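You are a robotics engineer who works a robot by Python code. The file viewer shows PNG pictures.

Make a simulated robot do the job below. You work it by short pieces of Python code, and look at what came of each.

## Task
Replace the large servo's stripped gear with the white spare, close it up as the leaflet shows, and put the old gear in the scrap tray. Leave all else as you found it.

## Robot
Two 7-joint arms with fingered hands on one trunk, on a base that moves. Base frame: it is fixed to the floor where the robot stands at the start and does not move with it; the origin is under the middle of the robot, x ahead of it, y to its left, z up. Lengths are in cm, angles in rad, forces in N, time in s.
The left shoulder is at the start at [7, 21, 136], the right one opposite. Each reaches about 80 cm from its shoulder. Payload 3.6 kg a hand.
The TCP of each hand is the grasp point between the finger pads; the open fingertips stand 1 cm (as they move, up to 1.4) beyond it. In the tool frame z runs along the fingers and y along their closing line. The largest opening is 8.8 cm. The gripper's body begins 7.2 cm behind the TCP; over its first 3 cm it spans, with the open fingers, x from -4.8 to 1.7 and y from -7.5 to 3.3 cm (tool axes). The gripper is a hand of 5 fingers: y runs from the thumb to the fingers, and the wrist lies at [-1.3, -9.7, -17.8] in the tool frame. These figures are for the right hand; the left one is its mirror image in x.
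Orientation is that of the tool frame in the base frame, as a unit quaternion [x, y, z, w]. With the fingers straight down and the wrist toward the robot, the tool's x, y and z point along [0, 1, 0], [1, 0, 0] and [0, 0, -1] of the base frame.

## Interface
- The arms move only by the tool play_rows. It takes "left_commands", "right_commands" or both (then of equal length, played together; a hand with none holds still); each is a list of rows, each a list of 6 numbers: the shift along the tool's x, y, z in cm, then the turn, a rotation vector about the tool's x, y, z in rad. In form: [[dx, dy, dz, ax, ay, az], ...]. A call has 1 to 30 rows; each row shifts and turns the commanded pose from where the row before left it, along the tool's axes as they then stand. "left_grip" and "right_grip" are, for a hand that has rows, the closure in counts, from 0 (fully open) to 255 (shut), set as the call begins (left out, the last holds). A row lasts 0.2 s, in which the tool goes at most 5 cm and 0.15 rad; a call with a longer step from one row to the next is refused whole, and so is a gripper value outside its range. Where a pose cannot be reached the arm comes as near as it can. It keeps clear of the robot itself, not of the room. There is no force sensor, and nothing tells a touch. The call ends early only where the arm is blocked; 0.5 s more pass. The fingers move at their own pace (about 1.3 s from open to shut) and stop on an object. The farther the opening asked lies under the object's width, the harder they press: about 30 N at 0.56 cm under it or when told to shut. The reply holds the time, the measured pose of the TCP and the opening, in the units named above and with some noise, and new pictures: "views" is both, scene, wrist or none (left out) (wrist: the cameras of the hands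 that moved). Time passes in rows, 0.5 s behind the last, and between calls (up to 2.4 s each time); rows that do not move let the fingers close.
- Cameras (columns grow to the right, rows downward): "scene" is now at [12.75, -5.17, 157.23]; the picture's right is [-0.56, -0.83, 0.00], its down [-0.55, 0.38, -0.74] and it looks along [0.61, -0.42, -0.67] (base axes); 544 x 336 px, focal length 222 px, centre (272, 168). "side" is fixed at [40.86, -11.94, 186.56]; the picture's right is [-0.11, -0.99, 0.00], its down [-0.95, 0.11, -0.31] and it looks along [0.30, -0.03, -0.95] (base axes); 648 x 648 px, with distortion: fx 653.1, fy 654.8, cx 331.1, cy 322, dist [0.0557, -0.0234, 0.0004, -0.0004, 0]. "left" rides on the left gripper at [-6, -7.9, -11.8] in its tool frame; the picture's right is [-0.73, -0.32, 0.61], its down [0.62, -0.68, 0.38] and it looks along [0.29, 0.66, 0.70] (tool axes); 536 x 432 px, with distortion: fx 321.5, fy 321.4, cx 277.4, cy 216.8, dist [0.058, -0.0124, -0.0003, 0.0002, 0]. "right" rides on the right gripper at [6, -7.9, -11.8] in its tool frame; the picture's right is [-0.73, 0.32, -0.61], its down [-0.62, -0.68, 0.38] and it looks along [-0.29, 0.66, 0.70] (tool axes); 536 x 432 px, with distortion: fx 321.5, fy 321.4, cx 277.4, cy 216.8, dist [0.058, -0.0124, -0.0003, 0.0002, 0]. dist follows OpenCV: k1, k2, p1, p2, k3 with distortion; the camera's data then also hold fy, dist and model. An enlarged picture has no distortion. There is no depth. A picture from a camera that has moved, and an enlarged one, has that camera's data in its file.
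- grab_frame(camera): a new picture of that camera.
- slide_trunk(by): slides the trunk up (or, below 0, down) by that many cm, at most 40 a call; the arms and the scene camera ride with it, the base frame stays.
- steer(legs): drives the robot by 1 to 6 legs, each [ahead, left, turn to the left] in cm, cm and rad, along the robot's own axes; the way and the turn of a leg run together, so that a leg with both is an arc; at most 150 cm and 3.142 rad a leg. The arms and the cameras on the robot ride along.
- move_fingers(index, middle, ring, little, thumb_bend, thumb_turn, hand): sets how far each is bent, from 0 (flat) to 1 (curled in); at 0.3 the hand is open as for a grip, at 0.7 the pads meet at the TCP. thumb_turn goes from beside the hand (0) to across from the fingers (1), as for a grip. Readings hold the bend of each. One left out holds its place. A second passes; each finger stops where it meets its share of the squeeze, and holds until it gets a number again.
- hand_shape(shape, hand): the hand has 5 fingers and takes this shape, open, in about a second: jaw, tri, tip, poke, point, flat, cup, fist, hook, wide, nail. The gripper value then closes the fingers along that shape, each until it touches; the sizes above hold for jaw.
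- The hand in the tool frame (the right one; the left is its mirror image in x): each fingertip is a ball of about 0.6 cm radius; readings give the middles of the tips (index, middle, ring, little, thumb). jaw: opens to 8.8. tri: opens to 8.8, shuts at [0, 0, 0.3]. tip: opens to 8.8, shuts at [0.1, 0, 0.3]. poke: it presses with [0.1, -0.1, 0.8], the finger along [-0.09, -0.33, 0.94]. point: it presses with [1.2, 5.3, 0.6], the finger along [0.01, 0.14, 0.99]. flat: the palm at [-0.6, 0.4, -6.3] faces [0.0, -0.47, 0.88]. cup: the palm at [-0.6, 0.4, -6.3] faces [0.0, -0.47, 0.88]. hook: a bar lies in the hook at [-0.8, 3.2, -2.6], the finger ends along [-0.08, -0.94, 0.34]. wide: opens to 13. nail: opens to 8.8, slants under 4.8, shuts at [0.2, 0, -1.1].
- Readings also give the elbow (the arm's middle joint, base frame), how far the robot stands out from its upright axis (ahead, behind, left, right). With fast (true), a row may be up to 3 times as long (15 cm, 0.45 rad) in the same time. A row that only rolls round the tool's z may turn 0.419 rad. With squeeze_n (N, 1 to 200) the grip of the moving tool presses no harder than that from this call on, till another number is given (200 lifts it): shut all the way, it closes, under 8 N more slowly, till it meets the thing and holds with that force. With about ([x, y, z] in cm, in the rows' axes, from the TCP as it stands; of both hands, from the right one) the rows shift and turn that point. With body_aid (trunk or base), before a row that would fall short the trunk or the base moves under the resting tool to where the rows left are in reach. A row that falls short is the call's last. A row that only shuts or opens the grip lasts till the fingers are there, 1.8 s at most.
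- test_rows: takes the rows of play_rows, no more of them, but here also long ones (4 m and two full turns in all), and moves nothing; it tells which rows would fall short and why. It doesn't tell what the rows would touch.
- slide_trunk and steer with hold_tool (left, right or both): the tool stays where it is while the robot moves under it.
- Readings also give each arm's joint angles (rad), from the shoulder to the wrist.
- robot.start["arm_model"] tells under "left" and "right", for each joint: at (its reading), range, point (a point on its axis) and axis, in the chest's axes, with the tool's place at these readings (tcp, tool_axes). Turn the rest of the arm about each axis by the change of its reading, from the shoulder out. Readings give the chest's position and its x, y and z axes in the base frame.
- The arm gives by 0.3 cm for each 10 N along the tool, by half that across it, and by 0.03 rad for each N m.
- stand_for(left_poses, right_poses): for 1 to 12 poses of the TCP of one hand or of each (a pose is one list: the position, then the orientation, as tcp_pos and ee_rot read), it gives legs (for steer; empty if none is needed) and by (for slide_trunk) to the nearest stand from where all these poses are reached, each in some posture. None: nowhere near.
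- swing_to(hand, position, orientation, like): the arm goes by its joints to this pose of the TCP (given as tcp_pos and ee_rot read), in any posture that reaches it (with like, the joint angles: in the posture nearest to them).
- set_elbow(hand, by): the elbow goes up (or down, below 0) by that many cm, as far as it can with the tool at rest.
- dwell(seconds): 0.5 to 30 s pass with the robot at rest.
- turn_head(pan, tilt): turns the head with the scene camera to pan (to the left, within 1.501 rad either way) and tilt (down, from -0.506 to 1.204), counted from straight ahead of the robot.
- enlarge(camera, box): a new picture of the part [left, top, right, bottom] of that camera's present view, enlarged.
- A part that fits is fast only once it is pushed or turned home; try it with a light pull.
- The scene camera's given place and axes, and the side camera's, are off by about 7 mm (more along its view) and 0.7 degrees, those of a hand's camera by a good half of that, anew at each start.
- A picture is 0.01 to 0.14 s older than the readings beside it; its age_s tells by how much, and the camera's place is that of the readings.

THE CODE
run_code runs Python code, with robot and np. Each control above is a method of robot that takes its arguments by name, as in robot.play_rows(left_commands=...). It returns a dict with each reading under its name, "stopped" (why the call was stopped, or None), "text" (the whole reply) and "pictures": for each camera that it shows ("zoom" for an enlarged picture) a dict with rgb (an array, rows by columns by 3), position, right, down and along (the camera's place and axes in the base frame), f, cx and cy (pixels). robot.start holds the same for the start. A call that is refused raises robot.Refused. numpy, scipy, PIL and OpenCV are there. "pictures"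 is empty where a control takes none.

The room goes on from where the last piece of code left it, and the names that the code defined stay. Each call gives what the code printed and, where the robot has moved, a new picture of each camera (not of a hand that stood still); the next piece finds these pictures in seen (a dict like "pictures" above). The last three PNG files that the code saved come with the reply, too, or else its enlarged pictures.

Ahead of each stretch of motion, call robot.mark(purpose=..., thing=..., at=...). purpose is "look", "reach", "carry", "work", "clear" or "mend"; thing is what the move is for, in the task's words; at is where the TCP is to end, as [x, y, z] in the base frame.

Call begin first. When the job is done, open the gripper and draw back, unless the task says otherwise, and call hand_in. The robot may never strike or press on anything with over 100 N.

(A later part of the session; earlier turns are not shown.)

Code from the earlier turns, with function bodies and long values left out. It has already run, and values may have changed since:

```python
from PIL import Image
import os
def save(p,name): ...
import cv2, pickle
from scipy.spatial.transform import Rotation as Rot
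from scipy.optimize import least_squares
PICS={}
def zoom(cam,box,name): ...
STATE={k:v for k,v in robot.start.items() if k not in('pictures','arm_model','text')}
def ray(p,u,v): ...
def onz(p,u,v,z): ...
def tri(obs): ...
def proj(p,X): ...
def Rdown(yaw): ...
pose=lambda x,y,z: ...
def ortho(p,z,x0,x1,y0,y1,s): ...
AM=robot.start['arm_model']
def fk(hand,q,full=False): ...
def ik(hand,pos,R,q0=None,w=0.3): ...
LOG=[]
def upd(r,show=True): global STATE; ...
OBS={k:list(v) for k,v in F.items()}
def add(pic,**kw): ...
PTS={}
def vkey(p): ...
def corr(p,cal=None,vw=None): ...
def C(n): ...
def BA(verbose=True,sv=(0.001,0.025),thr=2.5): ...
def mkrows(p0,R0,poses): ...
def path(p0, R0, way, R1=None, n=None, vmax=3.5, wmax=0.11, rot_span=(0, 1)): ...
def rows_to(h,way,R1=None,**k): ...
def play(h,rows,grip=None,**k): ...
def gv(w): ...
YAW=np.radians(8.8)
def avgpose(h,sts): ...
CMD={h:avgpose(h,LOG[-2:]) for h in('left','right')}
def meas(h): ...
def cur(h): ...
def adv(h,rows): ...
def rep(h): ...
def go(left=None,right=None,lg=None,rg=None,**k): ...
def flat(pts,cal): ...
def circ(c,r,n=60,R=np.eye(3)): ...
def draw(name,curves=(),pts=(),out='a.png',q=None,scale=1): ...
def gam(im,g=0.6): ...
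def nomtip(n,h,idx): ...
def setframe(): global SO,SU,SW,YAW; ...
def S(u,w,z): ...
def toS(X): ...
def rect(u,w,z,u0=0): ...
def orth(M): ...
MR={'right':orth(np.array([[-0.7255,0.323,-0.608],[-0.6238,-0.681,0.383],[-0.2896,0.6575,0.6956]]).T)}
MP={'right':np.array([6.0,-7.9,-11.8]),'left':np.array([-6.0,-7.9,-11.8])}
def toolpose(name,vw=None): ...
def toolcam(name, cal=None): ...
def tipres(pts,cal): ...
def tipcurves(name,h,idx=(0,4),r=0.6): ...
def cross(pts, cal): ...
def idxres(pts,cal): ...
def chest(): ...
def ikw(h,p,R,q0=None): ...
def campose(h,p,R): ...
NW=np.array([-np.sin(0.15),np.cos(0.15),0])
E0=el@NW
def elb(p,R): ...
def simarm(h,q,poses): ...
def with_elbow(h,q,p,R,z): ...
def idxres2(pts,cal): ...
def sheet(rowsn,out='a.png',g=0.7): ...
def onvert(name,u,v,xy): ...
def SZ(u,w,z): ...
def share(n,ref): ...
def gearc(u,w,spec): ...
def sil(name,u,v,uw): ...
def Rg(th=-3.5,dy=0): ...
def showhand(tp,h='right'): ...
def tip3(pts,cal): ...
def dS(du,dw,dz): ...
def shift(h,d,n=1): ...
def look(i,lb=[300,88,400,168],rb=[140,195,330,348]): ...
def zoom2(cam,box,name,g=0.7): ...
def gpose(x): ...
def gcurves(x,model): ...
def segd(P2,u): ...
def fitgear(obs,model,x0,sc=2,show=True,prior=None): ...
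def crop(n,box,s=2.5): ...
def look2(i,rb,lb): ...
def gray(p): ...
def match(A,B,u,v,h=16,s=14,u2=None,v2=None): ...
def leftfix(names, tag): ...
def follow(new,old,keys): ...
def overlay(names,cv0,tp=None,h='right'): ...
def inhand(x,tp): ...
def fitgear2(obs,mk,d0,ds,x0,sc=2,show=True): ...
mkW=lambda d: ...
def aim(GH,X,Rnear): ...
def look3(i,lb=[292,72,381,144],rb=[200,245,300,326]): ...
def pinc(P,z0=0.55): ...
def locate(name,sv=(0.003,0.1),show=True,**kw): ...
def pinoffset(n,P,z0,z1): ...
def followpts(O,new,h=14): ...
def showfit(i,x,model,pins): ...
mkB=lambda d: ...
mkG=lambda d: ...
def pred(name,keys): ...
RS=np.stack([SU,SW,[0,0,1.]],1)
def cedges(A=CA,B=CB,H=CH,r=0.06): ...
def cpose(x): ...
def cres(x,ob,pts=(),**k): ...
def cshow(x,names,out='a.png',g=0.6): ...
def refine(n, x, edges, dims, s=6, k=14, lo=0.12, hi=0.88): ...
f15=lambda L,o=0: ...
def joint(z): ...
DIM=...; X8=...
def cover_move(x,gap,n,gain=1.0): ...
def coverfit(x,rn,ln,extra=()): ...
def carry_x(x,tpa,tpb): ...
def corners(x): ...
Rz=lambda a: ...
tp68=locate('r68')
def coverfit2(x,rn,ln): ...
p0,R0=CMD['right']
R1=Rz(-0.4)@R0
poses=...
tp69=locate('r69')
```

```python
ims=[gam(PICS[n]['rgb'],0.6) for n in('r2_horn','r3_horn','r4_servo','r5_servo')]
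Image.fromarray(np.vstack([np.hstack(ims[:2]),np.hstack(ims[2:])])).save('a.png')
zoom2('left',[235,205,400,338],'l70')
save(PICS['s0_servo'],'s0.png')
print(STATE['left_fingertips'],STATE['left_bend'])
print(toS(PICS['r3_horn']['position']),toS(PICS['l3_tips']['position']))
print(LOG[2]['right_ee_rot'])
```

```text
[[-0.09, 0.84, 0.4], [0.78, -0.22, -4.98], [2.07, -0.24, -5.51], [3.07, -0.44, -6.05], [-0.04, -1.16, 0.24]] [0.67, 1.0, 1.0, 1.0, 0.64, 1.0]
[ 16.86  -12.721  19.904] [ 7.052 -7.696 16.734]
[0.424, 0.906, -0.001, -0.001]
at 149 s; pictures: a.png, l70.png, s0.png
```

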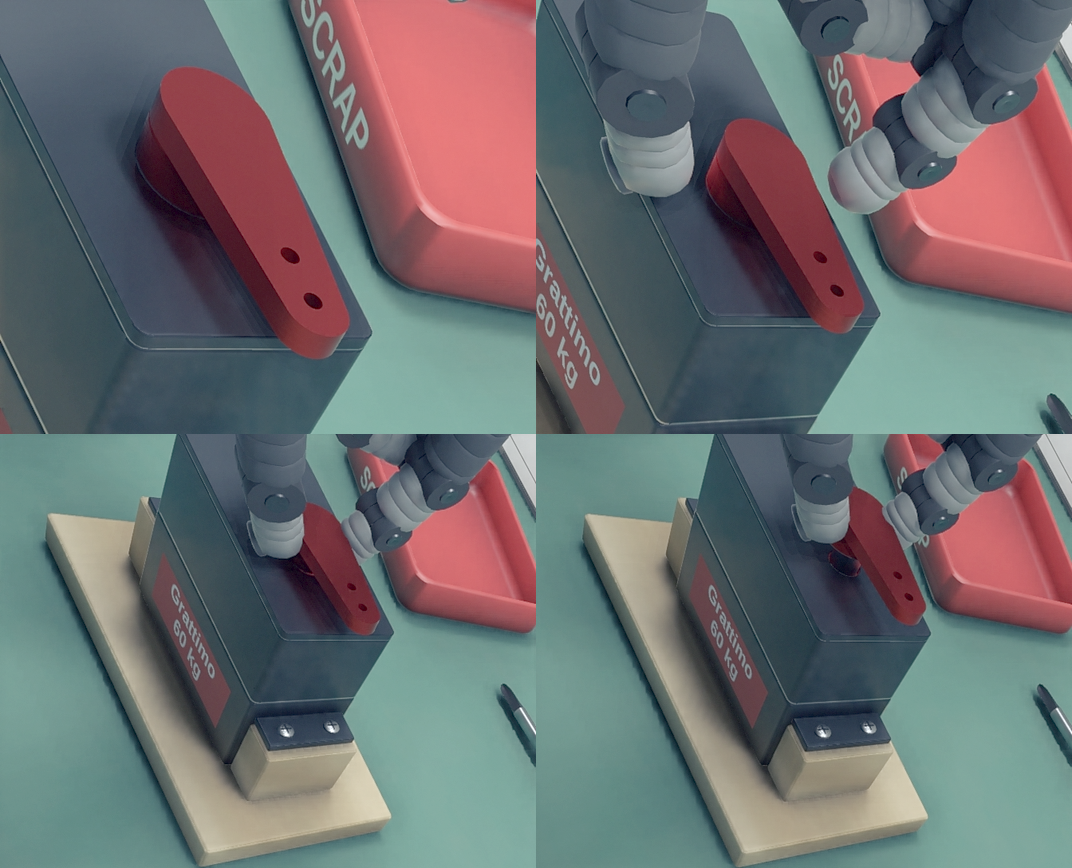

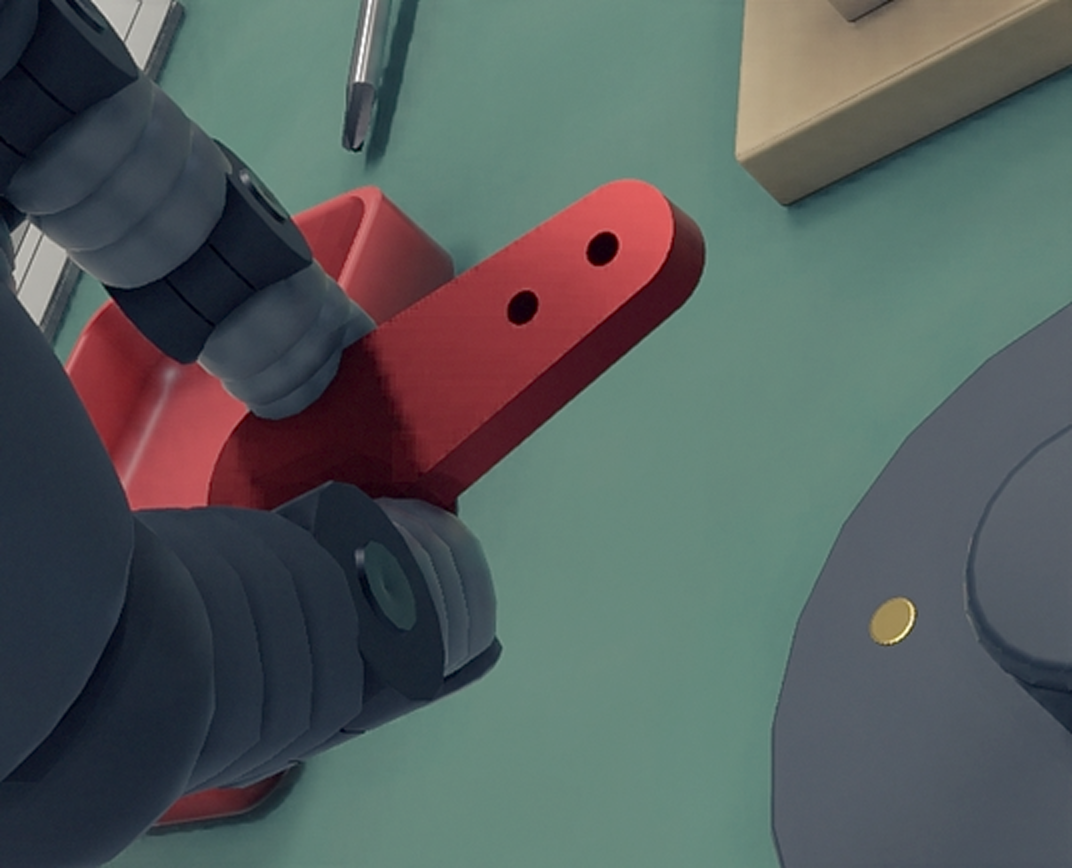

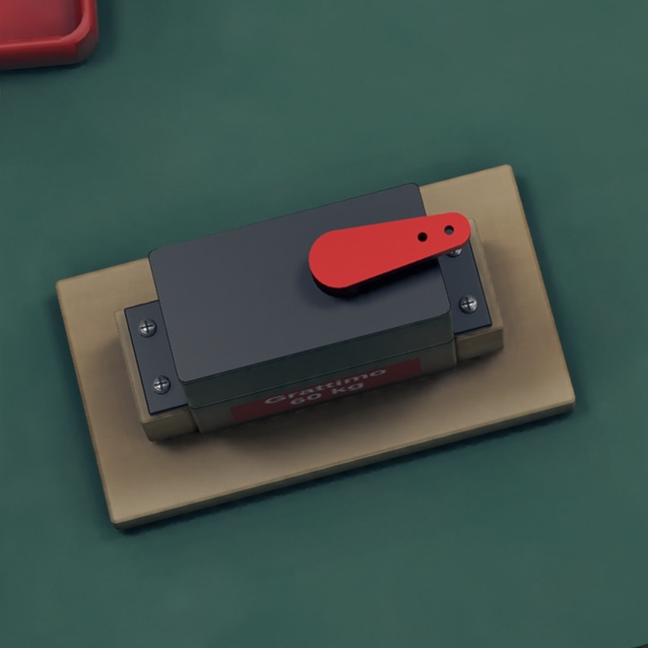

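```python
for psi,pos in((65,(71.1,-24,89)),(70,(71,-25,89)),(75,(70,-25,89)),(60,(69,-25,89))):
    R=Rdown(np.radians(psi));q=campose('right',np.array(pos,float),R)
    print(psi,pos,toS(q['position']),proj(q,[S(1.1,0,4.6),PTS['scr_RF'],PTS['scr_RB'],PTS['base_RF'],PTS['base_RB']]).round(0).tolist())
RW=Rdown(np.radians(70));PW=np.array([70.5,-25,89.5])
p0=CMD['right'][0]
wayR=[p0+[0,0,3.6],p0+[0.5,-4,4.6],PW+[-1,4,1.5],PW]
rowsR=rows_to('right',wayR,RW,rot_span=(0.2,1));print(len(rowsR),robot.test_rows(right_commands=rowsR)['text'][:400])
hov=SZ(1.25,0.0,90.7)
wayL=[[63.5,6,91.5],hov+[0,4,1.2],hov]
pl=path(*CMD['left'],wayL,Rdown(YAW),rot_span=(0,0.85))
print(len(pl),robot.test_rows(left_commands=mkrows(*CMD['left'],pl))['text'][:600])
for (e,q,err),(p,R) in zip(simarm('left',STATE['left_joint angles'],pl),pl): print(p.round(1),e.round(1),round(e@NW-E0,1),q.round(2),np.round(err,3))
print(AM['left']['range'])
```

```text
65 (71.1, -24, 89) [19.704 -6.217 17.169] [[191.0, 27.0], [153.0, 111.0], [177.0, 119.0], [93.0, 154.0], [196.0, 177.0]]
70 (71, -25, 89) [21.499 -6.175 17.169] [[216.0, 27.0], [174.0, 104.0], [196.0, 113.0], [116.0, 140.0], [210.0, 171.0]]
75 (70, -25, 89) [22.14  -6.799 17.169] [[248.0, 47.0], [203.0, 116.0], [223.0, 125.0], [147.0, 147.0], [231.0, 181.0]]
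60 (69, -25, 89) [19.527 -8.666 17.169] [[204.0, 27.0], [169.0, 111.0], [192.0, 117.0], [115.0, 156.0], [210.0, 171.0]]
19 every row is in reach
right fingertips at the last pose, as now bent (base frame): [[70.5, -22.8, 89.0], [71.9, -23.3, 89.1], [72.3, -26.0, 94.9], [73.2, -26.5, 95.3], [69.7, -27.2, 89.2]]
21 left hand would fall short: row 13, 14, 15, 16, 17, 18, 19, 20 (row 13: the arm would meet the robot's body; short by 0.9 cm and 0.07 rad; the last pose is in reach with the trunk moved by -10.0 cm; with body_aid the robot looks for a place from which the rows are in reach)
left fingertips at the last pose, as now bent (base frame): [[66.2, -9.2, 90.3], [65.1, -8.6, 95.6], [64.8, -7.2, 96.2], [64.4, -6.3, 96.7], [64.2, -9.4, 90.5]]
[63.  10.4 89.1] [ 29.1  32.6 108.9] -3.6 [ 0.04  0.53 -0.5   1.6   1.54 -0.78 -1.32] 0.0
[63.1 10.  89.3] [ 28.9  32.5 108.9] -3.6 [ 0.03  0.53 -0.51  1.63  1.5  -0.75 -1.26] 0.0
[63.1  9.5 89.5] [ 28.6  32.4 108.8] -3.7 [ 0.02  0.53 -0.52  1.67  1.42 -0.72 -1.15] 0.0
[63.2  8.8 89.9] [ 28.2  31.9 108.5] -4.1 [ 0.    0.51 -0.51  1.71  1.29 -0.69 -1.01] 0.0
[63.3  7.9 90.4] [ 27.5  30.6 107.9] -5.2 [-0.03  0.47 -0.49  1.76  1.12 -0.69 -0.84] 0.0
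[63.4  6.9 90.8] [ 26.7  28.6 107.1] -7.2 [-0.07  0.4  -0.46  1.81  0.92 -0.73 -0.68] 0.0
[63.6  5.7 91.2] [ 26.   25.8 106.2] -9.8 [-0.1   0.31 -0.42  1.86  0.72 -0.78 -0.54] 0.0
[63.8  4.4 91.5] [ 25.4  22.5 105.6] -13.0 [-0.14  0.2  -0.4   1.88  0.52 -0.83 -0.42] 0.0
[64.   3.  91.6] [ 25.   18.8 105.3] -16.5 [-0.17  0.08 -0.38  1.9   0.33 -0.88 -0.32] 0.0
[64.3  1.6 91.7] [ 24.7  15.1 105.4] -20.2 [-0.19 -0.04 -0.38  1.89  0.14 -0.92 -0.24] 0.0
[64.5  0.1 91.7] [ 24.7  11.5 106. ] -23.8 [-0.21 -0.16 -0.38  1.87 -0.05 -0.94 -0.15] 0.0
[64.8 -1.3 91.8] [ 24.9   8.1 106.9] -27.1 [-0.23 -0.27 -0.38  1.84 -0.23 -0.95 -0.07] 0.0
[65.  -2.7 91.8] [ 25.2   5.1 108. ] -30.1 [-0.24 -0.37 -0.38  1.79 -0.41 -0.95  0.03] 0.0
[65.2 -4.  91.8] [ 26.1   4.3 108.3] -31.0 [-0.22 -0.4  -0.43  1.74 -0.56 -0.99  0.21] 0.0
[65.3 -5.2 91.7] [ 27.3   4.4 108.3] -31.2 [-0.17 -0.4  -0.5   1.67 -0.67 -1.07  0.4 ] 0.0
[65.4 -6.4 91.5] [ 28.5   4.4 108.2] -31.3 [-0.13 -0.4  -0.55  1.6  -0.74 -1.13  0.55] 0.0
[65.4 -7.3 91.3] [ 29.    4.4 108.3] -31.4 [-0.11 -0.4  -0.57  1.57 -0.74 -1.14  0.59] 0.0
[65.4 -8.1 91. ] [ 29.3   4.4 108.3] -31.4 [-0.09 -0.4  -0.59  1.54 -0.75 -1.14  0.63] 0.0
[65.4 -8.7 90.9] [ 29.6   4.4 108.3] -31.5 [-0.08 -0.4  -0.61  1.51 -0.76 -1.14  0.65] 0.0
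[65.4 -9.1 90.7] [ 29.8   4.4 108.3] -31.5 [-0.08 -0.4  -0.62  1.5  -0.76 -1.15  0.67] 0.0
[65.4 -9.2 90.7] [ 29.9   4.4 108.3] -31.5 [-0.07 -0.4  -0.62  1.49 -0.76 -1.15  0.68] 0.0
[[-1.15192, 2.96706], [-0.40143, 2.56563], [-2.56563, 2.56563], [0.03491, 2.51327], [-2.86234, 2.86234], [-1.41372, 1.41372], [-3.00197, 3.00197]]
at 149 s; pictures: scene, side
```

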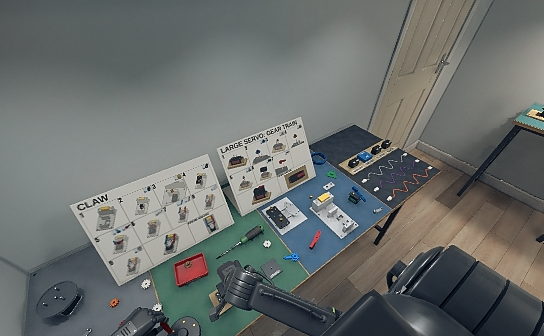

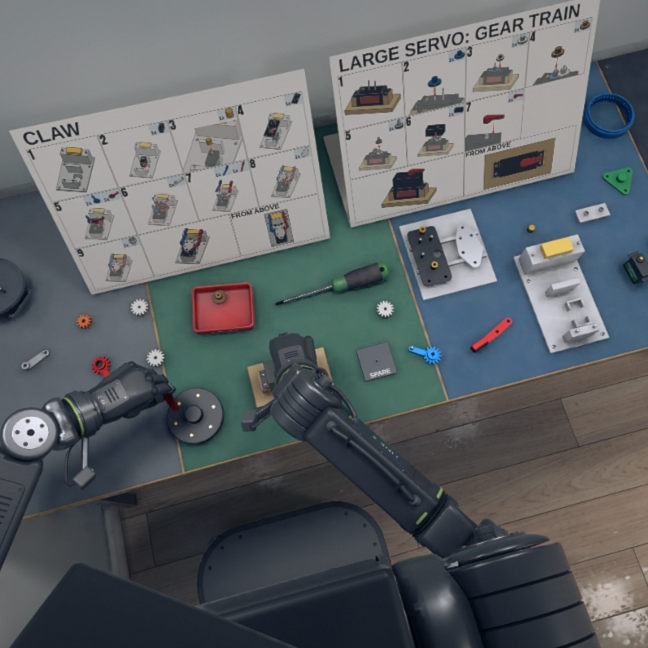

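```python
for psi,th,pos in((65,-15,(71,-22,90)),(65,-15,(70,-23,90)),(60,-20,(70,-22,90)),(70,-15,(69,-23,90))):
    R=Rdown(np.radians(psi))@Rot.from_rotvec([np.radians(th),0,0]).as_matrix();q=campose('right',np.array(pos,float),R)
    print(psi,pos,toS(q['position']),proj(q,[S(1.1,0,4.6),PTS['scr_RF'],PTS['scr_RB'],PTS['base_RF'],PTS['base_RB']]).round(0).tolist(),toS(np.array(pos)+R@[0.7,3.4,0.4]))
RW=Rdown(np.radians(65))@Rot.from_rotvec([np.radians(-15),0,0]).as_matrix();PW=np.array([70,-23,90.])
wayR=[p0+[0,0,3.8],p0+[0.5,-4,4.8],PW+[-1,4,1.3],PW]
rowsR=rows_to('right',wayR,RW,rot_span=(0.15,1));print(len(rowsR),robot.test_rows(right_commands=rowsR)['text'][:400])
for (e,q,err),(p,R) in list(zip(simarm('right',STATE['right_joint angles'],path(*CMD['right'],wayR,RW,rot_span=(0.15,1))),path(*CMD['right'],wayR,RW,rot_span=(0.15,1))))[::2]: print(toS(p).round(1),e.round(1),q.round(2),np.round(err,3))
```

```text
65 (71, -22, 90) [20.154 -7.644 15.736] [[163.0, 93.0], [121.0, 170.0], [146.0, 178.0], [52.0, 217.0], [164.0, 235.0]] [11.553  4.852  6.288]
65 (70, -23, 90) [20.99  -8.785 15.736] [[178.0, 93.0], [138.0, 166.0], [161.0, 173.0], [75.0, 209.0], [176.0, 229.0]] [12.389  3.711  6.288]
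60 (70, -22, 90) [19.649 -9.577 14.764] [[154.0, 106.0], [115.0, 185.0], [140.0, 191.0], [46.0, 237.0], [159.0, 248.0]] [11.569  4.103  6.581]
70 (69, -23, 90) [21.792 -9.26  15.736] [[206.0, 109.0], [166.0, 175.0], [186.0, 183.0], [106.0, 212.0], [197.0, 236.0]] [12.135  2.438  6.288]
17 every row is in reach
right fingertips at the last pose, as now bent (base frame): [[70.2, -20.8, 90.1], [71.6, -21.5, 90.2], [71.1, -25.5, 95.1], [72.0, -26.1, 95.5], [69.0, -25.0, 89.1]]
[-0.2  0.2  3. ] [ 34.2 -30.  105.8] [-0.09  0.25 -0.56  1.86 -0.22 -1.11  0.68] 0.0
[-0.2  0.2  4.5] [ 34.3 -30.1 105.9] [-0.09  0.26 -0.56  1.9  -0.21 -1.15  0.66] 0.0
[0.8 0.2 6.6] [ 34.7 -32.2 106.4] [-0.09  0.33 -0.55  1.99 -0.12 -1.17  0.6 ] 0.0
[3.7 0.3 7.4] [ 35.6 -37.7 108.6] [-0.09  0.52 -0.52  2.04  0.11 -1.    0.48] 0.0
[7.1 0.9 7.4] [ 37.6 -43.  112.2] [-0.05  0.74 -0.54  1.99  0.4  -0.75  0.3 ] 0.0
[10.3  1.7  7.1] [ 40.6 -46.8 116.8] [ 0.07  0.95 -0.69  1.88  0.79 -0.48  0.01] 0.0
[13.   2.2  6.6] [ 42.1 -48.  119. ] [ 0.16  1.03 -0.79  1.74  1.45 -0.38 -0.68] 0.0
[14.9  2.3  6. ] [ 41.3 -47.4 117.8] [ 0.11  0.98 -0.65  1.63  1.78 -0.53 -1.15] 0.0
[15.6  2.4  5.8] [ 41.3 -47.1 117.4] [ 0.1   0.96 -0.61  1.58  1.85 -0.6  -1.27] 0.0
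at 149 s; pictures: scene, side
```

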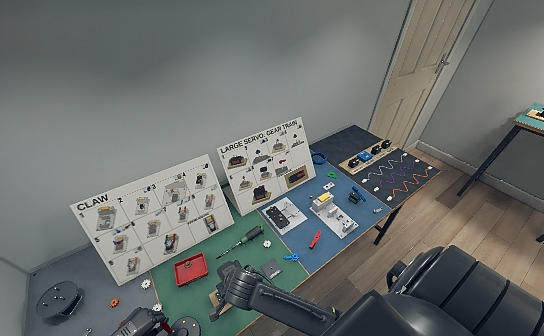

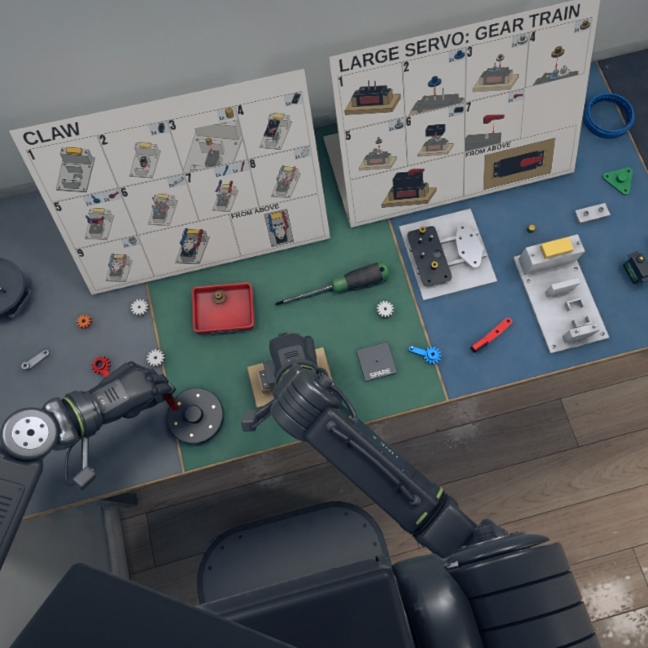

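```python
RW=Rdown(np.radians(63))@Rot.from_rotvec([np.radians(-13),0,0]).as_matrix();PW=np.array([71,-23,90.])
robot.mark(purpose='clear',thing='servo cover',at=[float(x) for x in PW])
r=go(right=[[0,0,0.04,0,0,0],[0,0,0.04,0,0,0]],rg=gv(6.0))
p0=CMD['right'][0]
wayR=[p0+[0,0,4.0],p0+[0.5,-4,5.0],PW+[-1,4,1.3],PW]
if STATE['right_grip_width']>4.6:
    r=go(right=rows_to('right',wayR,RW,rot_span=(0.2,1)))
zoom('right',[20,30,260,260],'r71')
zoom('side',[238,320,346,428],'s71')
pl=path(*CMD['left'],wayL,Rdown(YAW),rot_span=(0,0.85))
print(len(pl),robot.test_rows(left_commands=mkrows(*CMD['left'],pl))['text'][:600])
```

```text
right t 150.3 tcp [65.35 -7.64 86.88] yaw 8.76 meas-cmd [-0.096  0.086 -0.094] [-0.089 -0.178  0.092] w 6.16
   q [-0.098, 0.251, -0.567, 1.85, -0.234, -1.1, 0.681] tips [[0.75, 3.55, 0.36], [-0.71, 3.58, 0.31], [-2.05, -0.6, -4.6], [-3.03, -0.71, -5.21], [0.0, -3.68, 0.31]] bend [0.43, 0.43, 0.95, 0.96, 0.42, 0.99]
["right joints allow a turn about the tool's z of: [0.698, -4.189]"]
right t 155.1 tcp [ 70.85 -23.04  90.03] yaw 63.08 meas-cmd [-0.15 -0.04  0.03] [0.139 0.121 0.122] w 6.16
   q [0.227, 1.019, -0.799, 1.587, 1.871, -0.497, -1.192] tips [[0.75, 3.55, 0.36], [-0.71, 3.58, 0.31], [-2.05, -0.6, -4.6], [-3.03, -0.71, -5.21], [0.0, -3.68, 0.31]] bend [0.42, 0.43, 0.95, 0.96, 0.42, 0.99]
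["right joints allow a turn about the tool's z of: [0.175, -2.793]"]
21 every row is in reach
left fingertips at the last pose, as now bent (base frame): [[66.2, -9.2, 90.3], [65.1, -8.6, 95.6], [64.8, -7.2, 96.2], [64.4, -6.3, 96.7], [64.2, -9.4, 90.5]]
at 155 s; pictures: scene, right, side, r71.png, s71.png
```

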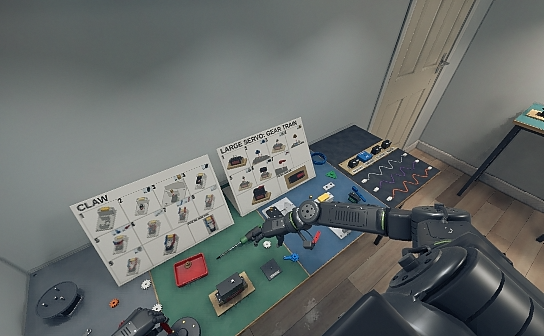

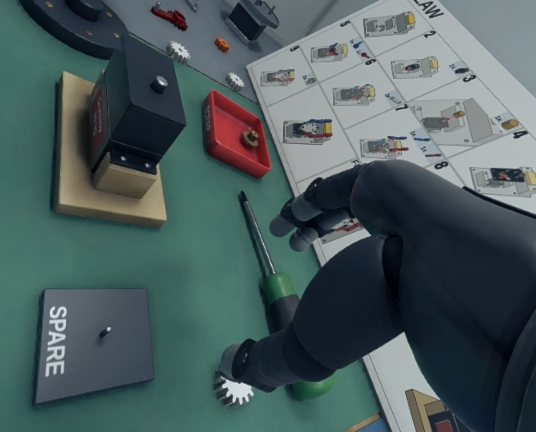

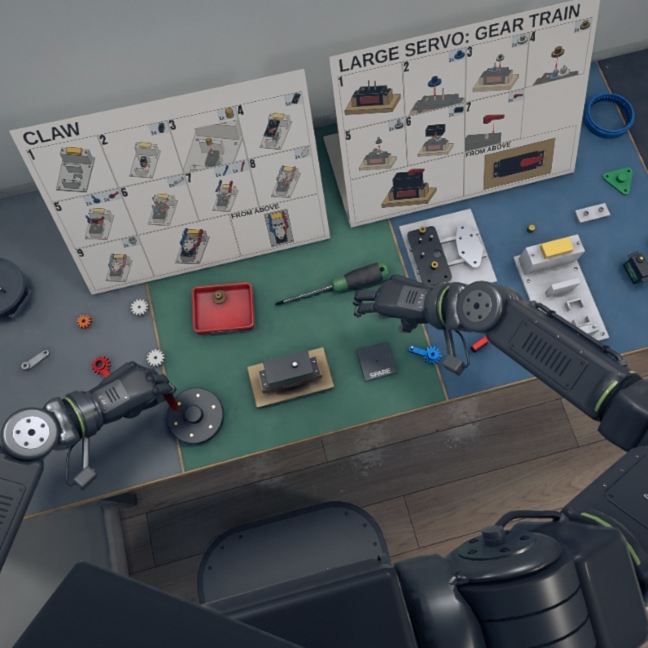

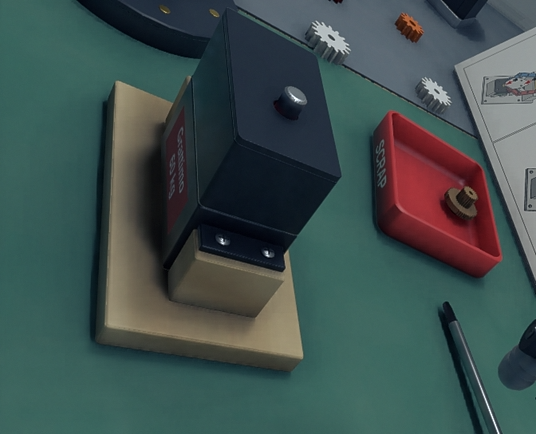

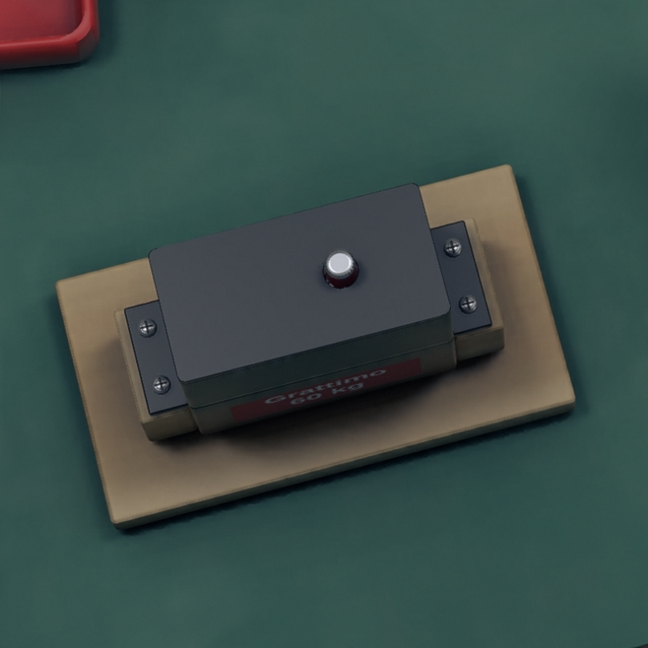

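```python
zoom('right',[95,35,205,180],'r71a');zoom('left',[280,70,400,175],'l71');zoom('side',[280,350,310,380],'s71z')
leftfix(['l71'],'')
print(pred('r71',['scr_RB','scr_RF','base_RB','base_RF','base_LF']),pred('r71a',['scr_RB','scr_RF']))
for n in('r71','r71a','l71'): Image.fromarray(cv2.resize(gam(PICS[n]['rgb'],0.6),None,fx=2,fy=2,interpolation=cv2.INTER_CUBIC)).save(n+'.png')
os.remove('s71z.png')
```

```text
leftfix 13 moved [ 0.073 -0.055  0.059] [-0.055 -0.118 -0.01 ] res px 1.09
{'scr_RB': (np.float64(268.9), np.float64(250.2)), 'scr_RF': (np.float64(223.8), np.float64(237.5)), 'base_RB': (np.float64(303.9), np.float64(357.3)), 'base_RF': (np.float64(105.0), np.float64(324.4)), 'base_LF': (np.float64(117.0), np.float64(79.8))} {'scr_RB': (np.float64(259.4), np.float64(383.3)), 'scr_RF': (np.float64(187.6), np.float64(363.0))}
at 155 s; pictures: r71.png, r71a.png, l71.png
```

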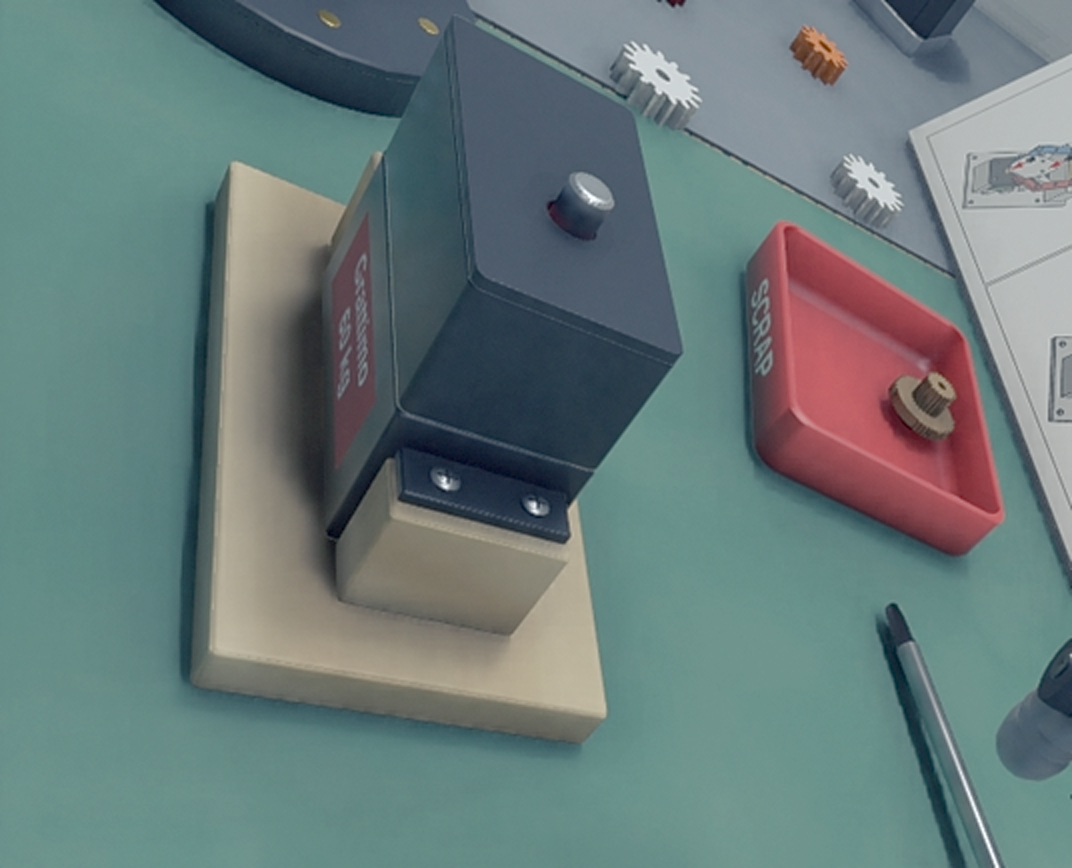

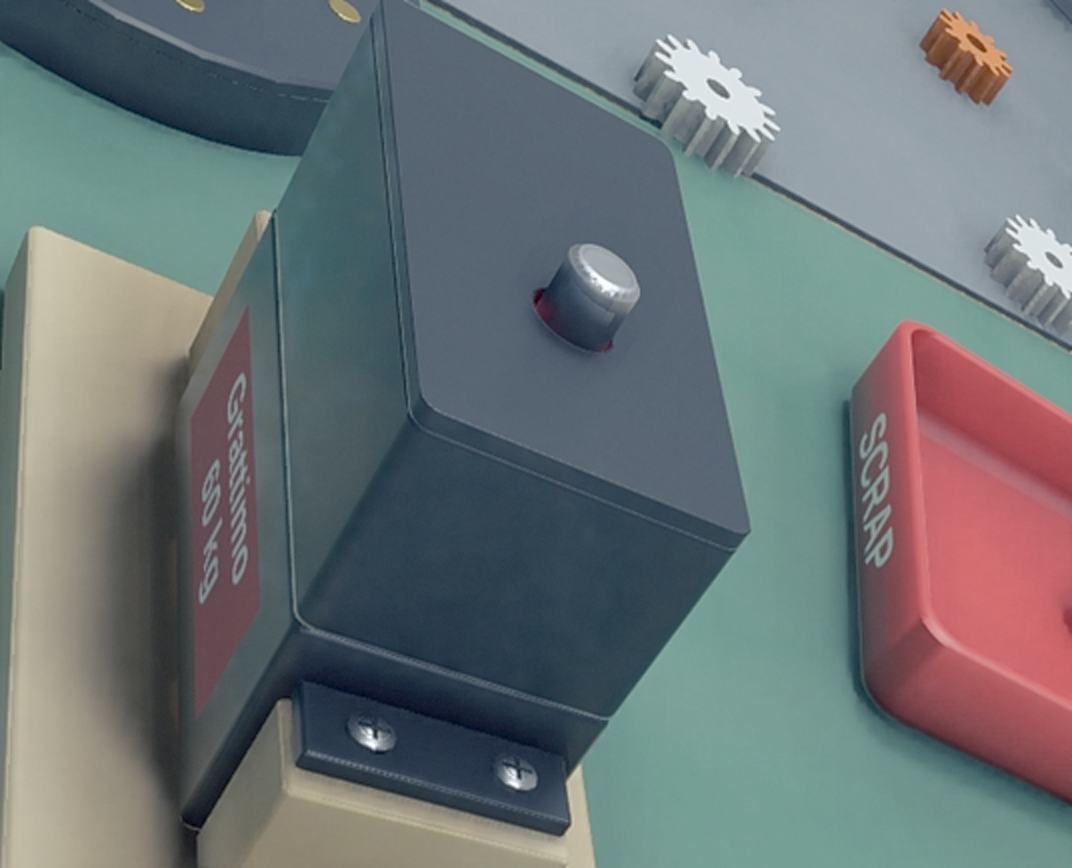

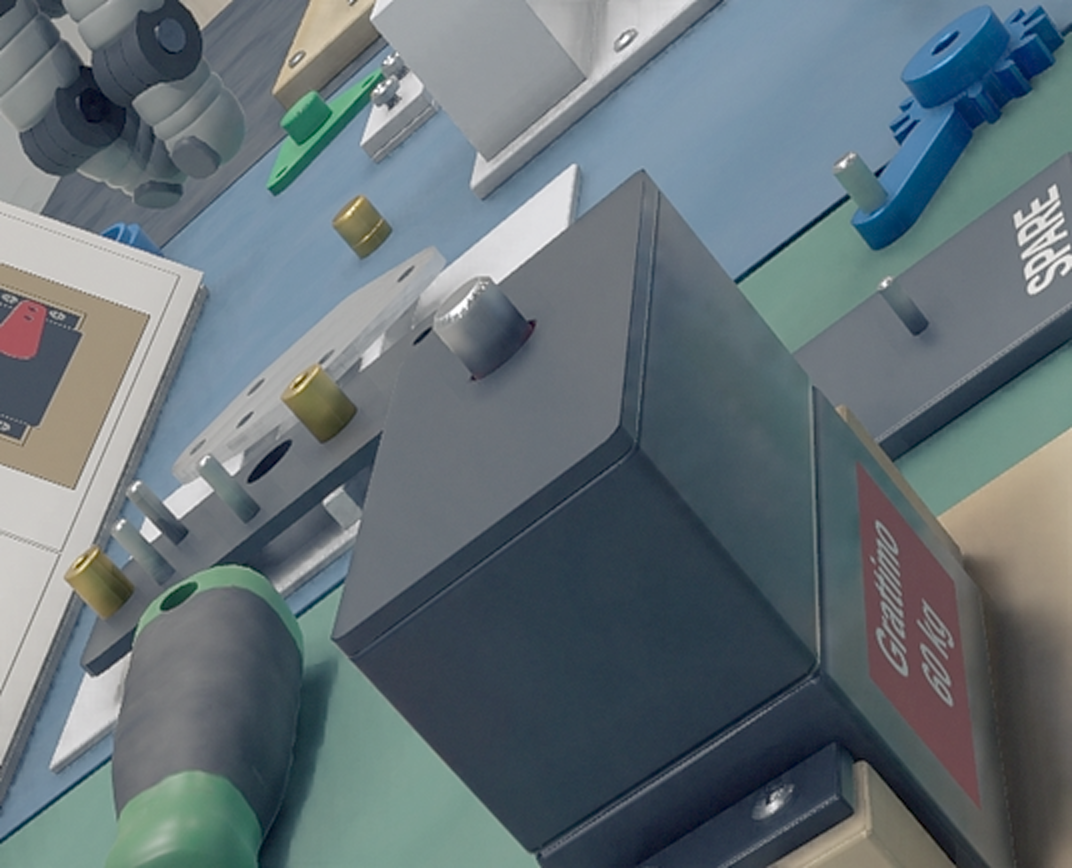

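```python
add('r71',base_RB=(605/2,714/2),base_RF=(209/2,652/2),base_LF=(233/2,163/2));add('r71a',scr_RB=(518/2,769/2),scr_RF=(373/2,728/2))
tp71=locate('r71a');print(tp71[0],CMD['right'][0])
X,res=tri([(C('s71'),340,263),(C('r71a'),607/2,267/2),(C('l71'),459/2,297/2)]);print('shaft top',toS(X),res);SH=X
from scipy.ndimage import map_coordinates,gaussian_filter
HD=dict(r1=0.77,r2=0.5,L=2.9,t=0.5,H=1.1,rh=0.75,h1=2.2,h2=2.9,rho=0.13)
def hmodel(D,n=1):
    # points in horn frame (origin: top centre of hub, x along arm, z up): kind, point, tangent, outward normal
    al=np.arcsin((D['r1']-D['r2'])/D['L']);P=[]
    def outline(z):
        o=[]
        for a in np.linspace(np.pi/2-al,1.5*np.pi+al,16*n): nn=np.array([np.cos(a),np.sin(a),0]);o.append((nn*D['r1']+[0,0,z],nn))
        for a in np.linspace(-np.pi/2+al,np.pi/2-al,12*n): nn=np.array([np.cos(a),np.sin(a),0]);o.append((nn*D['r2']+[D['L'],0,z],nn))
        for sg in(1,-1):
            nn=np.array([np.sin(al),sg*np.cos(al),0])
            for f in np.linspace(0.05,0.95,12*n): o.append((nn*(D['r1']*(1-f)+D['r2']*f)+[D['L']*f,0,z],nn))
        return o
    for p,nn in outline(0): P.append(('top',p,nn))
    for p,nn in outline(-D['t']): P.append(('bot',p,nn))
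    for a in np.linspace(0,2*np.pi,32*n,endpoint=False): nn=np.array([np.cos(a),np.sin(a),0]);P.append(('hub',nn*D['rh']+[0,0,-D['H']],nn))
    for k in('h1','h2'):
        for a in np.linspace(0,2*np.pi,12*n,endpoint=False): nn=np.array([np.cos(a),np.sin(a),0]);P.append(('hole',nn*D['rho']+[D[k],0,0],nn))
    return np.array([p[0] for p in P]),np.array([p[1] for p in P]),np.array([p[2] for p in P])
def hpose(x): return S(*x[:3]),RS@Rot.from_rotvec(np.radians(x[3:6])).as_matrix()
def hvis(x,D,q,K,P,N):
    p,R=hpose(x);c=R.T@(q['position']-p);V=c-P;V/=np.linalg.norm(V,axis=1)[:,None]
    vis=np.ones(len(P),bool);front=(V*N).sum(1)>0.2
    vis[K=='bot']=front[K=='bot']&(P[K=='bot',0]>0.9)
    m=K=='hub';ok=front[m].copy()
    for z in(-D['t'],0):
        Q=P[m]+V[m]*((z-P[m][:,2])/V[m][:,2])[:,None];f=np.clip(Q[:,0]/D['L'],0,1)
        ok&=np.hypot(Q[:,0]-f*D['L'],Q[:,1])>D['r1']*(1-f)+D['r2']*f+0.03
    vis[m]=ok;return vis
def redness(im): im=np.asarray(im,float)+4;return (im[...,0]-0.5*(im[...,1]+im[...,2]))/im.sum(-1)
def hobs(n,x,D,s):
    q=C(n);K,P,N=hmodel(D);p,R=hpose(x);vis=hvis(x,D,q,K,P,N);rgb=np.asarray(PICS[n]['rgb'],float)
    im=gaussian_filter(np.log(rgb+12),(0.7,0.7,0));rd=gaussian_filter(redness(rgb),0.7)
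    uv=proj(q,p+P@R.T);T=np.cross([0,0,1.],N);t=proj(q,p+(P+0.01*T)@R.T)-uv;t/=np.linalg.norm(t,axis=1)[:,None];out=[]
    nn=np.stack([-t[:,1],t[:,0]],1);sg=np.sign(((proj(q,p+(P+0.01*N)@R.T)-uv)*nn).sum(1));nn*=sg[:,None]
    for i in np.where(vis)[0]:
        c=uv[i]
        if not(s+3<c[0]<im.shape[1]-s-3 and s+3<c[1]<im.shape[0]-s-3): continue
        ss=min(s,4) if K[i]=='hole' else s
        d=np.arange(-ss,ss+.01,0.25);Q=c+d[:,None,None]*nn[i]+np.arange(-1,2)[None,:,None]*t[i]-0.5
        v=np.stack([map_coordinates(im[...,j],[Q[...,1],Q[...,0]],order=1).mean(1) for j in range(3)],1)
        g=np.linalg.norm(np.gradient(v,axis=0),axis=1);j=g.argmax()
        if not(0<j<len(d)-1) or g[j]<0.012: continue
        e=c+d[j]*nn[i];ins=e+(3 if K[i]=='hole' else -3)*nn[i]-0.5
        if map_coordinates(rd,[[ins[1]],[ins[0]]],order=1)[0]<0.2: continue
        out.append((i,e,nn[i]))
    return n,np.array([o[0] for o in out],int),np.array([o[1] for o in out]).reshape(-1,2),np.array([o[2] for o in out]).reshape(-1,2)
def hres(x,D,obs):
    K,P,N=hmodel(D);p,R=hpose(x)
    return np.concatenate([((proj(C(n),p+P[I]@R.T)-E)*NN).sum(1) for n,I,E,NN in obs if len(I)])
def hshow(x,D,names,out='a.png',obs=None,sc=1.5,extra=()):
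    K,P,N=hmodel(D,3);p,R=hpose(x);ims=[]
    for n in names:
        q=C(n);im=cv2.resize(gam(PICS[n]['rgb'],0.6),None,fx=sc,fy=sc,interpolation=cv2.INTER_CUBIC).copy();vis=hvis(x,D,q,K,P,N)
        for u in proj(q,p+P[vis]@R.T)*sc: cv2.circle(im,(int(u[0]*16-8),int(u[1]*16-8)),12,(0,255,255),-1,cv2.LINE_AA,4)
        for c in extra: cv2.polylines(im,[np.round((proj(q,c)*sc-0.5)*16).astype(np.int32)],False,(255,255,0),1,cv2.LINE_AA,4)
        for o in(obs or[]):
            if o[0]==n:
                for u in o[2]*sc: cv2.circle(im,(int(u[0]*16-8),int(u[1]*16-8)),14,(0,255,0),-1,cv2.LINE_AA,4)
        ims.append(im)
        if os.path.exists(n+'.png'): os.remove(n+'.png')
    h=max(i.shape[0] for i in ims);Image.fromarray(np.hstack([np.pad(i,((0,h-i.shape[0]),(0,0),(0,0))) for i in ims])).save(out)
xh=np.array([1.12,0,5.1,0,0,0.]);names=['r2_horn','r3_horn','l3_tips','l2_tips','s0_servo'];ks=list(HD)
for s_ in(8,5,3,2.5):
    obs=[hobs(n,xh,HD,s_) for n in names]
    f=lambda z:np.r_[hres(z[:6],dict(zip(ks,z[6:])),obs),z[3:5]/0.3]
    s=least_squares(f,np.r_[xh,[HD[k] for k in ks]],loss='cauchy',f_scale=1.0);xh=s.x[:6];HD=dict(zip(ks,s.x[6:]))
print(xh,{k:round(float(v),3) for k,v in HD.items()},np.median(np.abs(s.fun)),[len(o[1]) for o in obs]);XH0=xh.copy()
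hshow(xh,HD,['r2_horn','l3_tips'],obs=obs)
```

```text
loc r71a [ 0.049  0.011 -0.006] [ 0.005 -0.004  0.02 ] res [ 0.3  0.3 -0.5 -0.1  0.1 -0.5  0.7  0.6  0.  -0.6]
[ 70.833 -23.076  89.929] [ 71. -23.  90.]
shaft top [ 1.146 -0.006  4.599] [0.021, 0.01, 0.022]
[ 1.117  0.     5.098 -0.08   0.075 -0.   ] {'r1': 0.753, 'r2': 0.449, 'L': 3.0, 't': 0.448, 'H': 1.103, 'rh': 0.747, 'h1': 2.198, 'h2': 2.9, 'rho': 0.123} 0.4940761491757425 [92, 95, 93, 89, 77]
at 155 s; pictures: a.png
```

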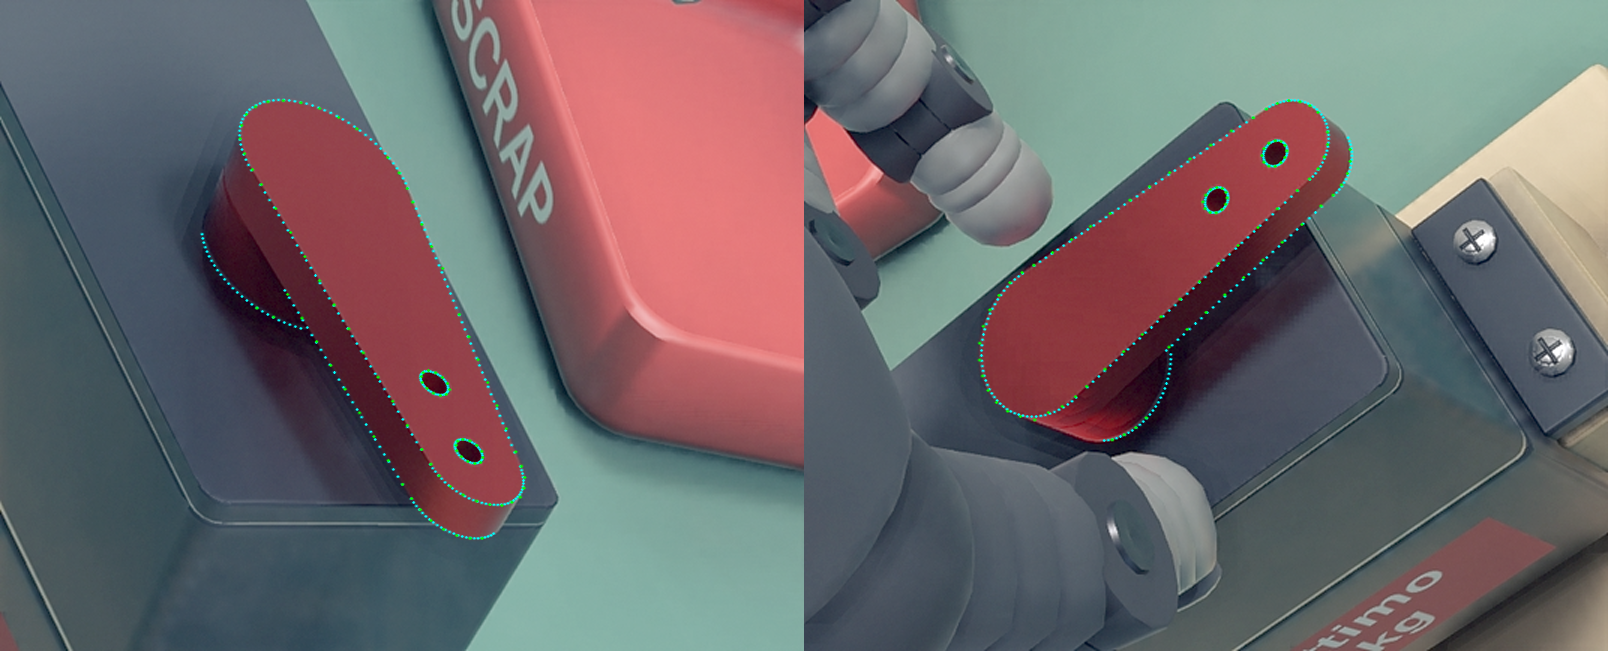

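```python
HD=dict(r1=0.75,r2=0.45,L=3.0,t=0.45,H=1.1,rh=0.75,h1=2.2,h2=2.9,rho=0.123)
zoom('left',[235,205,400,338],'l72');zoom('side',[150,375,200,425],'s72')
leftfix(['l72'],'')
Image.fromarray(gam(PICS['l72']['rgb'],0.6)).save('l72.png')
zoom('right',[95,0,175,64],'r72')
```

```text
leftfix 13 moved [ 0.073 -0.055  0.058] [-0.055 -0.118 -0.01 ] res px 1.11
at 155 s; pictures: s72.png, l72.png, r72.png
```

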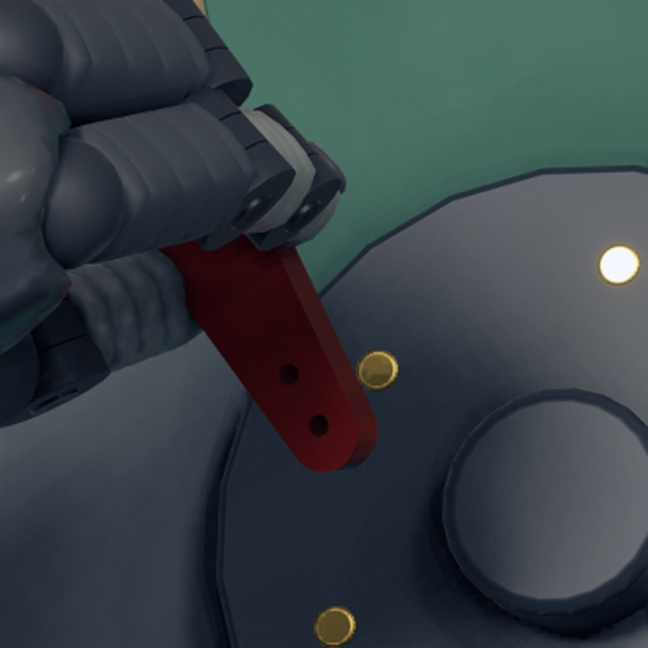

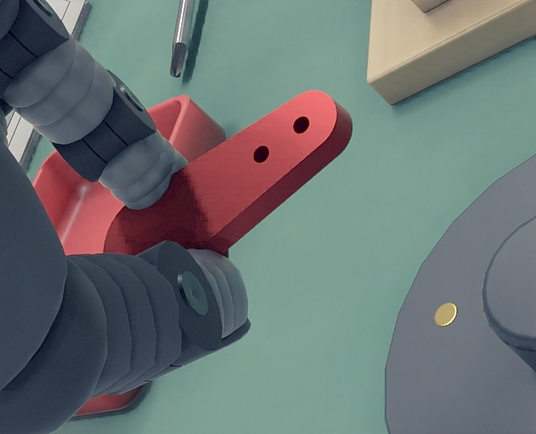

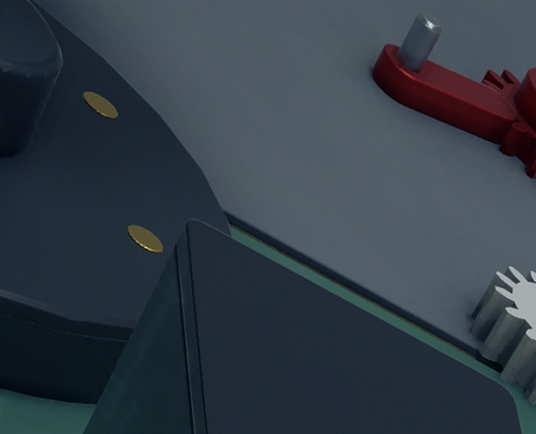

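```python
def ltool(name):
    q=PICS[name];return toolpose(name)
def tox(p,R): return np.r_[toS(p),np.degrees(Rot.from_matrix(RS.T@R).as_rotvec())]
def hinhand(x,tp):
    p,R=hpose(x);return tp[1].T@(p-tp[0]),tp[1].T@R
R_nom=Rdown(YAW).T@RS
def hrep(ih): print('hub top in tool',ih[0],'rot (about horn x,y,z) deg',np.degrees(Rot.from_matrix(R_nom.T@ih[1]).as_rotvec()))
def hfit(x,names,ss=(10,6,3,2.5),holes=(),prior=None):
    if holes:
        f=lambda z:np.r_[np.concatenate([proj(C(n),hpose(z)[0]+hpose(z)[1]@[HD[k],0,0])[0]-uv for n,k,uv in holes]),(z-x)[:3]/0.1,(z-x)[3:]/3]
        x=least_squares(f,x).x
    for s_ in ss:
        obs=[hobs(n,x,HD,s_) for n in names]
        s=least_squares(lambda z:hres(z,HD,obs),x,loss='cauchy',f_scale=1.0);x=s.x
    cov=np.linalg.inv(s.jac.T@s.jac);print('horn',x,'res',np.median(np.abs(s.fun)).round(2),[len(o[1]) for o in obs],'sd',np.sqrt(np.diag(cov)))
    return x,obs
tp3=toolpose('l3_tips');IH0=hinhand(XH0,tp3);hrep(IH0)
# l72 has its pose stored directly
def tool_from_q(q,h='left'):
    Rc=np.array([q['right'],q['down'],q['along']]).T;R=Rc@MR[h].T;return q['position']-R@MP[h],R
tp72=toolpose('l72');print(tp72[0],CMD['left'][0])
x=tox(tp72[0]+tp72[1]@(IH0[0]+[0.15,0,0]),tp72[1]@IH0[1])
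x72,obs=hfit(x,['l72','s72'],holes=[('l72','h1',(261,154)),('l72','h2',(301.5,124.5)),('s72','h1',(289,375)),('s72','h2',(319,426))])
IH=hinhand(x72,tp72);hrep(IH)
xa,_=hfit(x72,['l72'],ss=(3,2.5));hrep(hinhand(xa,tp72))
hshow(x72,HD,['l72','s72'],obs=obs)
```

```text
hub top in tool [-0.009 -0.145 -0.101] rot (about horn x,y,z) deg [ 0.179  0.145 -0.043]
[63.073 10.344 88.876] [63.  10.5 89. ]
horn [-18.745   0.886   4.694  19.586 -12.01  -71.297] res 0.47 [73, 67] sd [0.007 0.004 0.007 0.343 0.338 0.168]
hub top in tool [ 0.331 -0.199 -0.12 ] rot (about horn x,y,z) deg [-3.647  1.029 -1.691]
horn [-18.727   0.887   4.689  19.644 -11.435 -70.919] res 0.17 [72] sd [0.043 0.031 0.027 0.588 0.568 0.671]
hub top in tool [ 0.326 -0.187 -0.108] rot (about horn x,y,z) deg [-3.899  1.573 -1.41 ]
at 155 s; pictures: a.png
```

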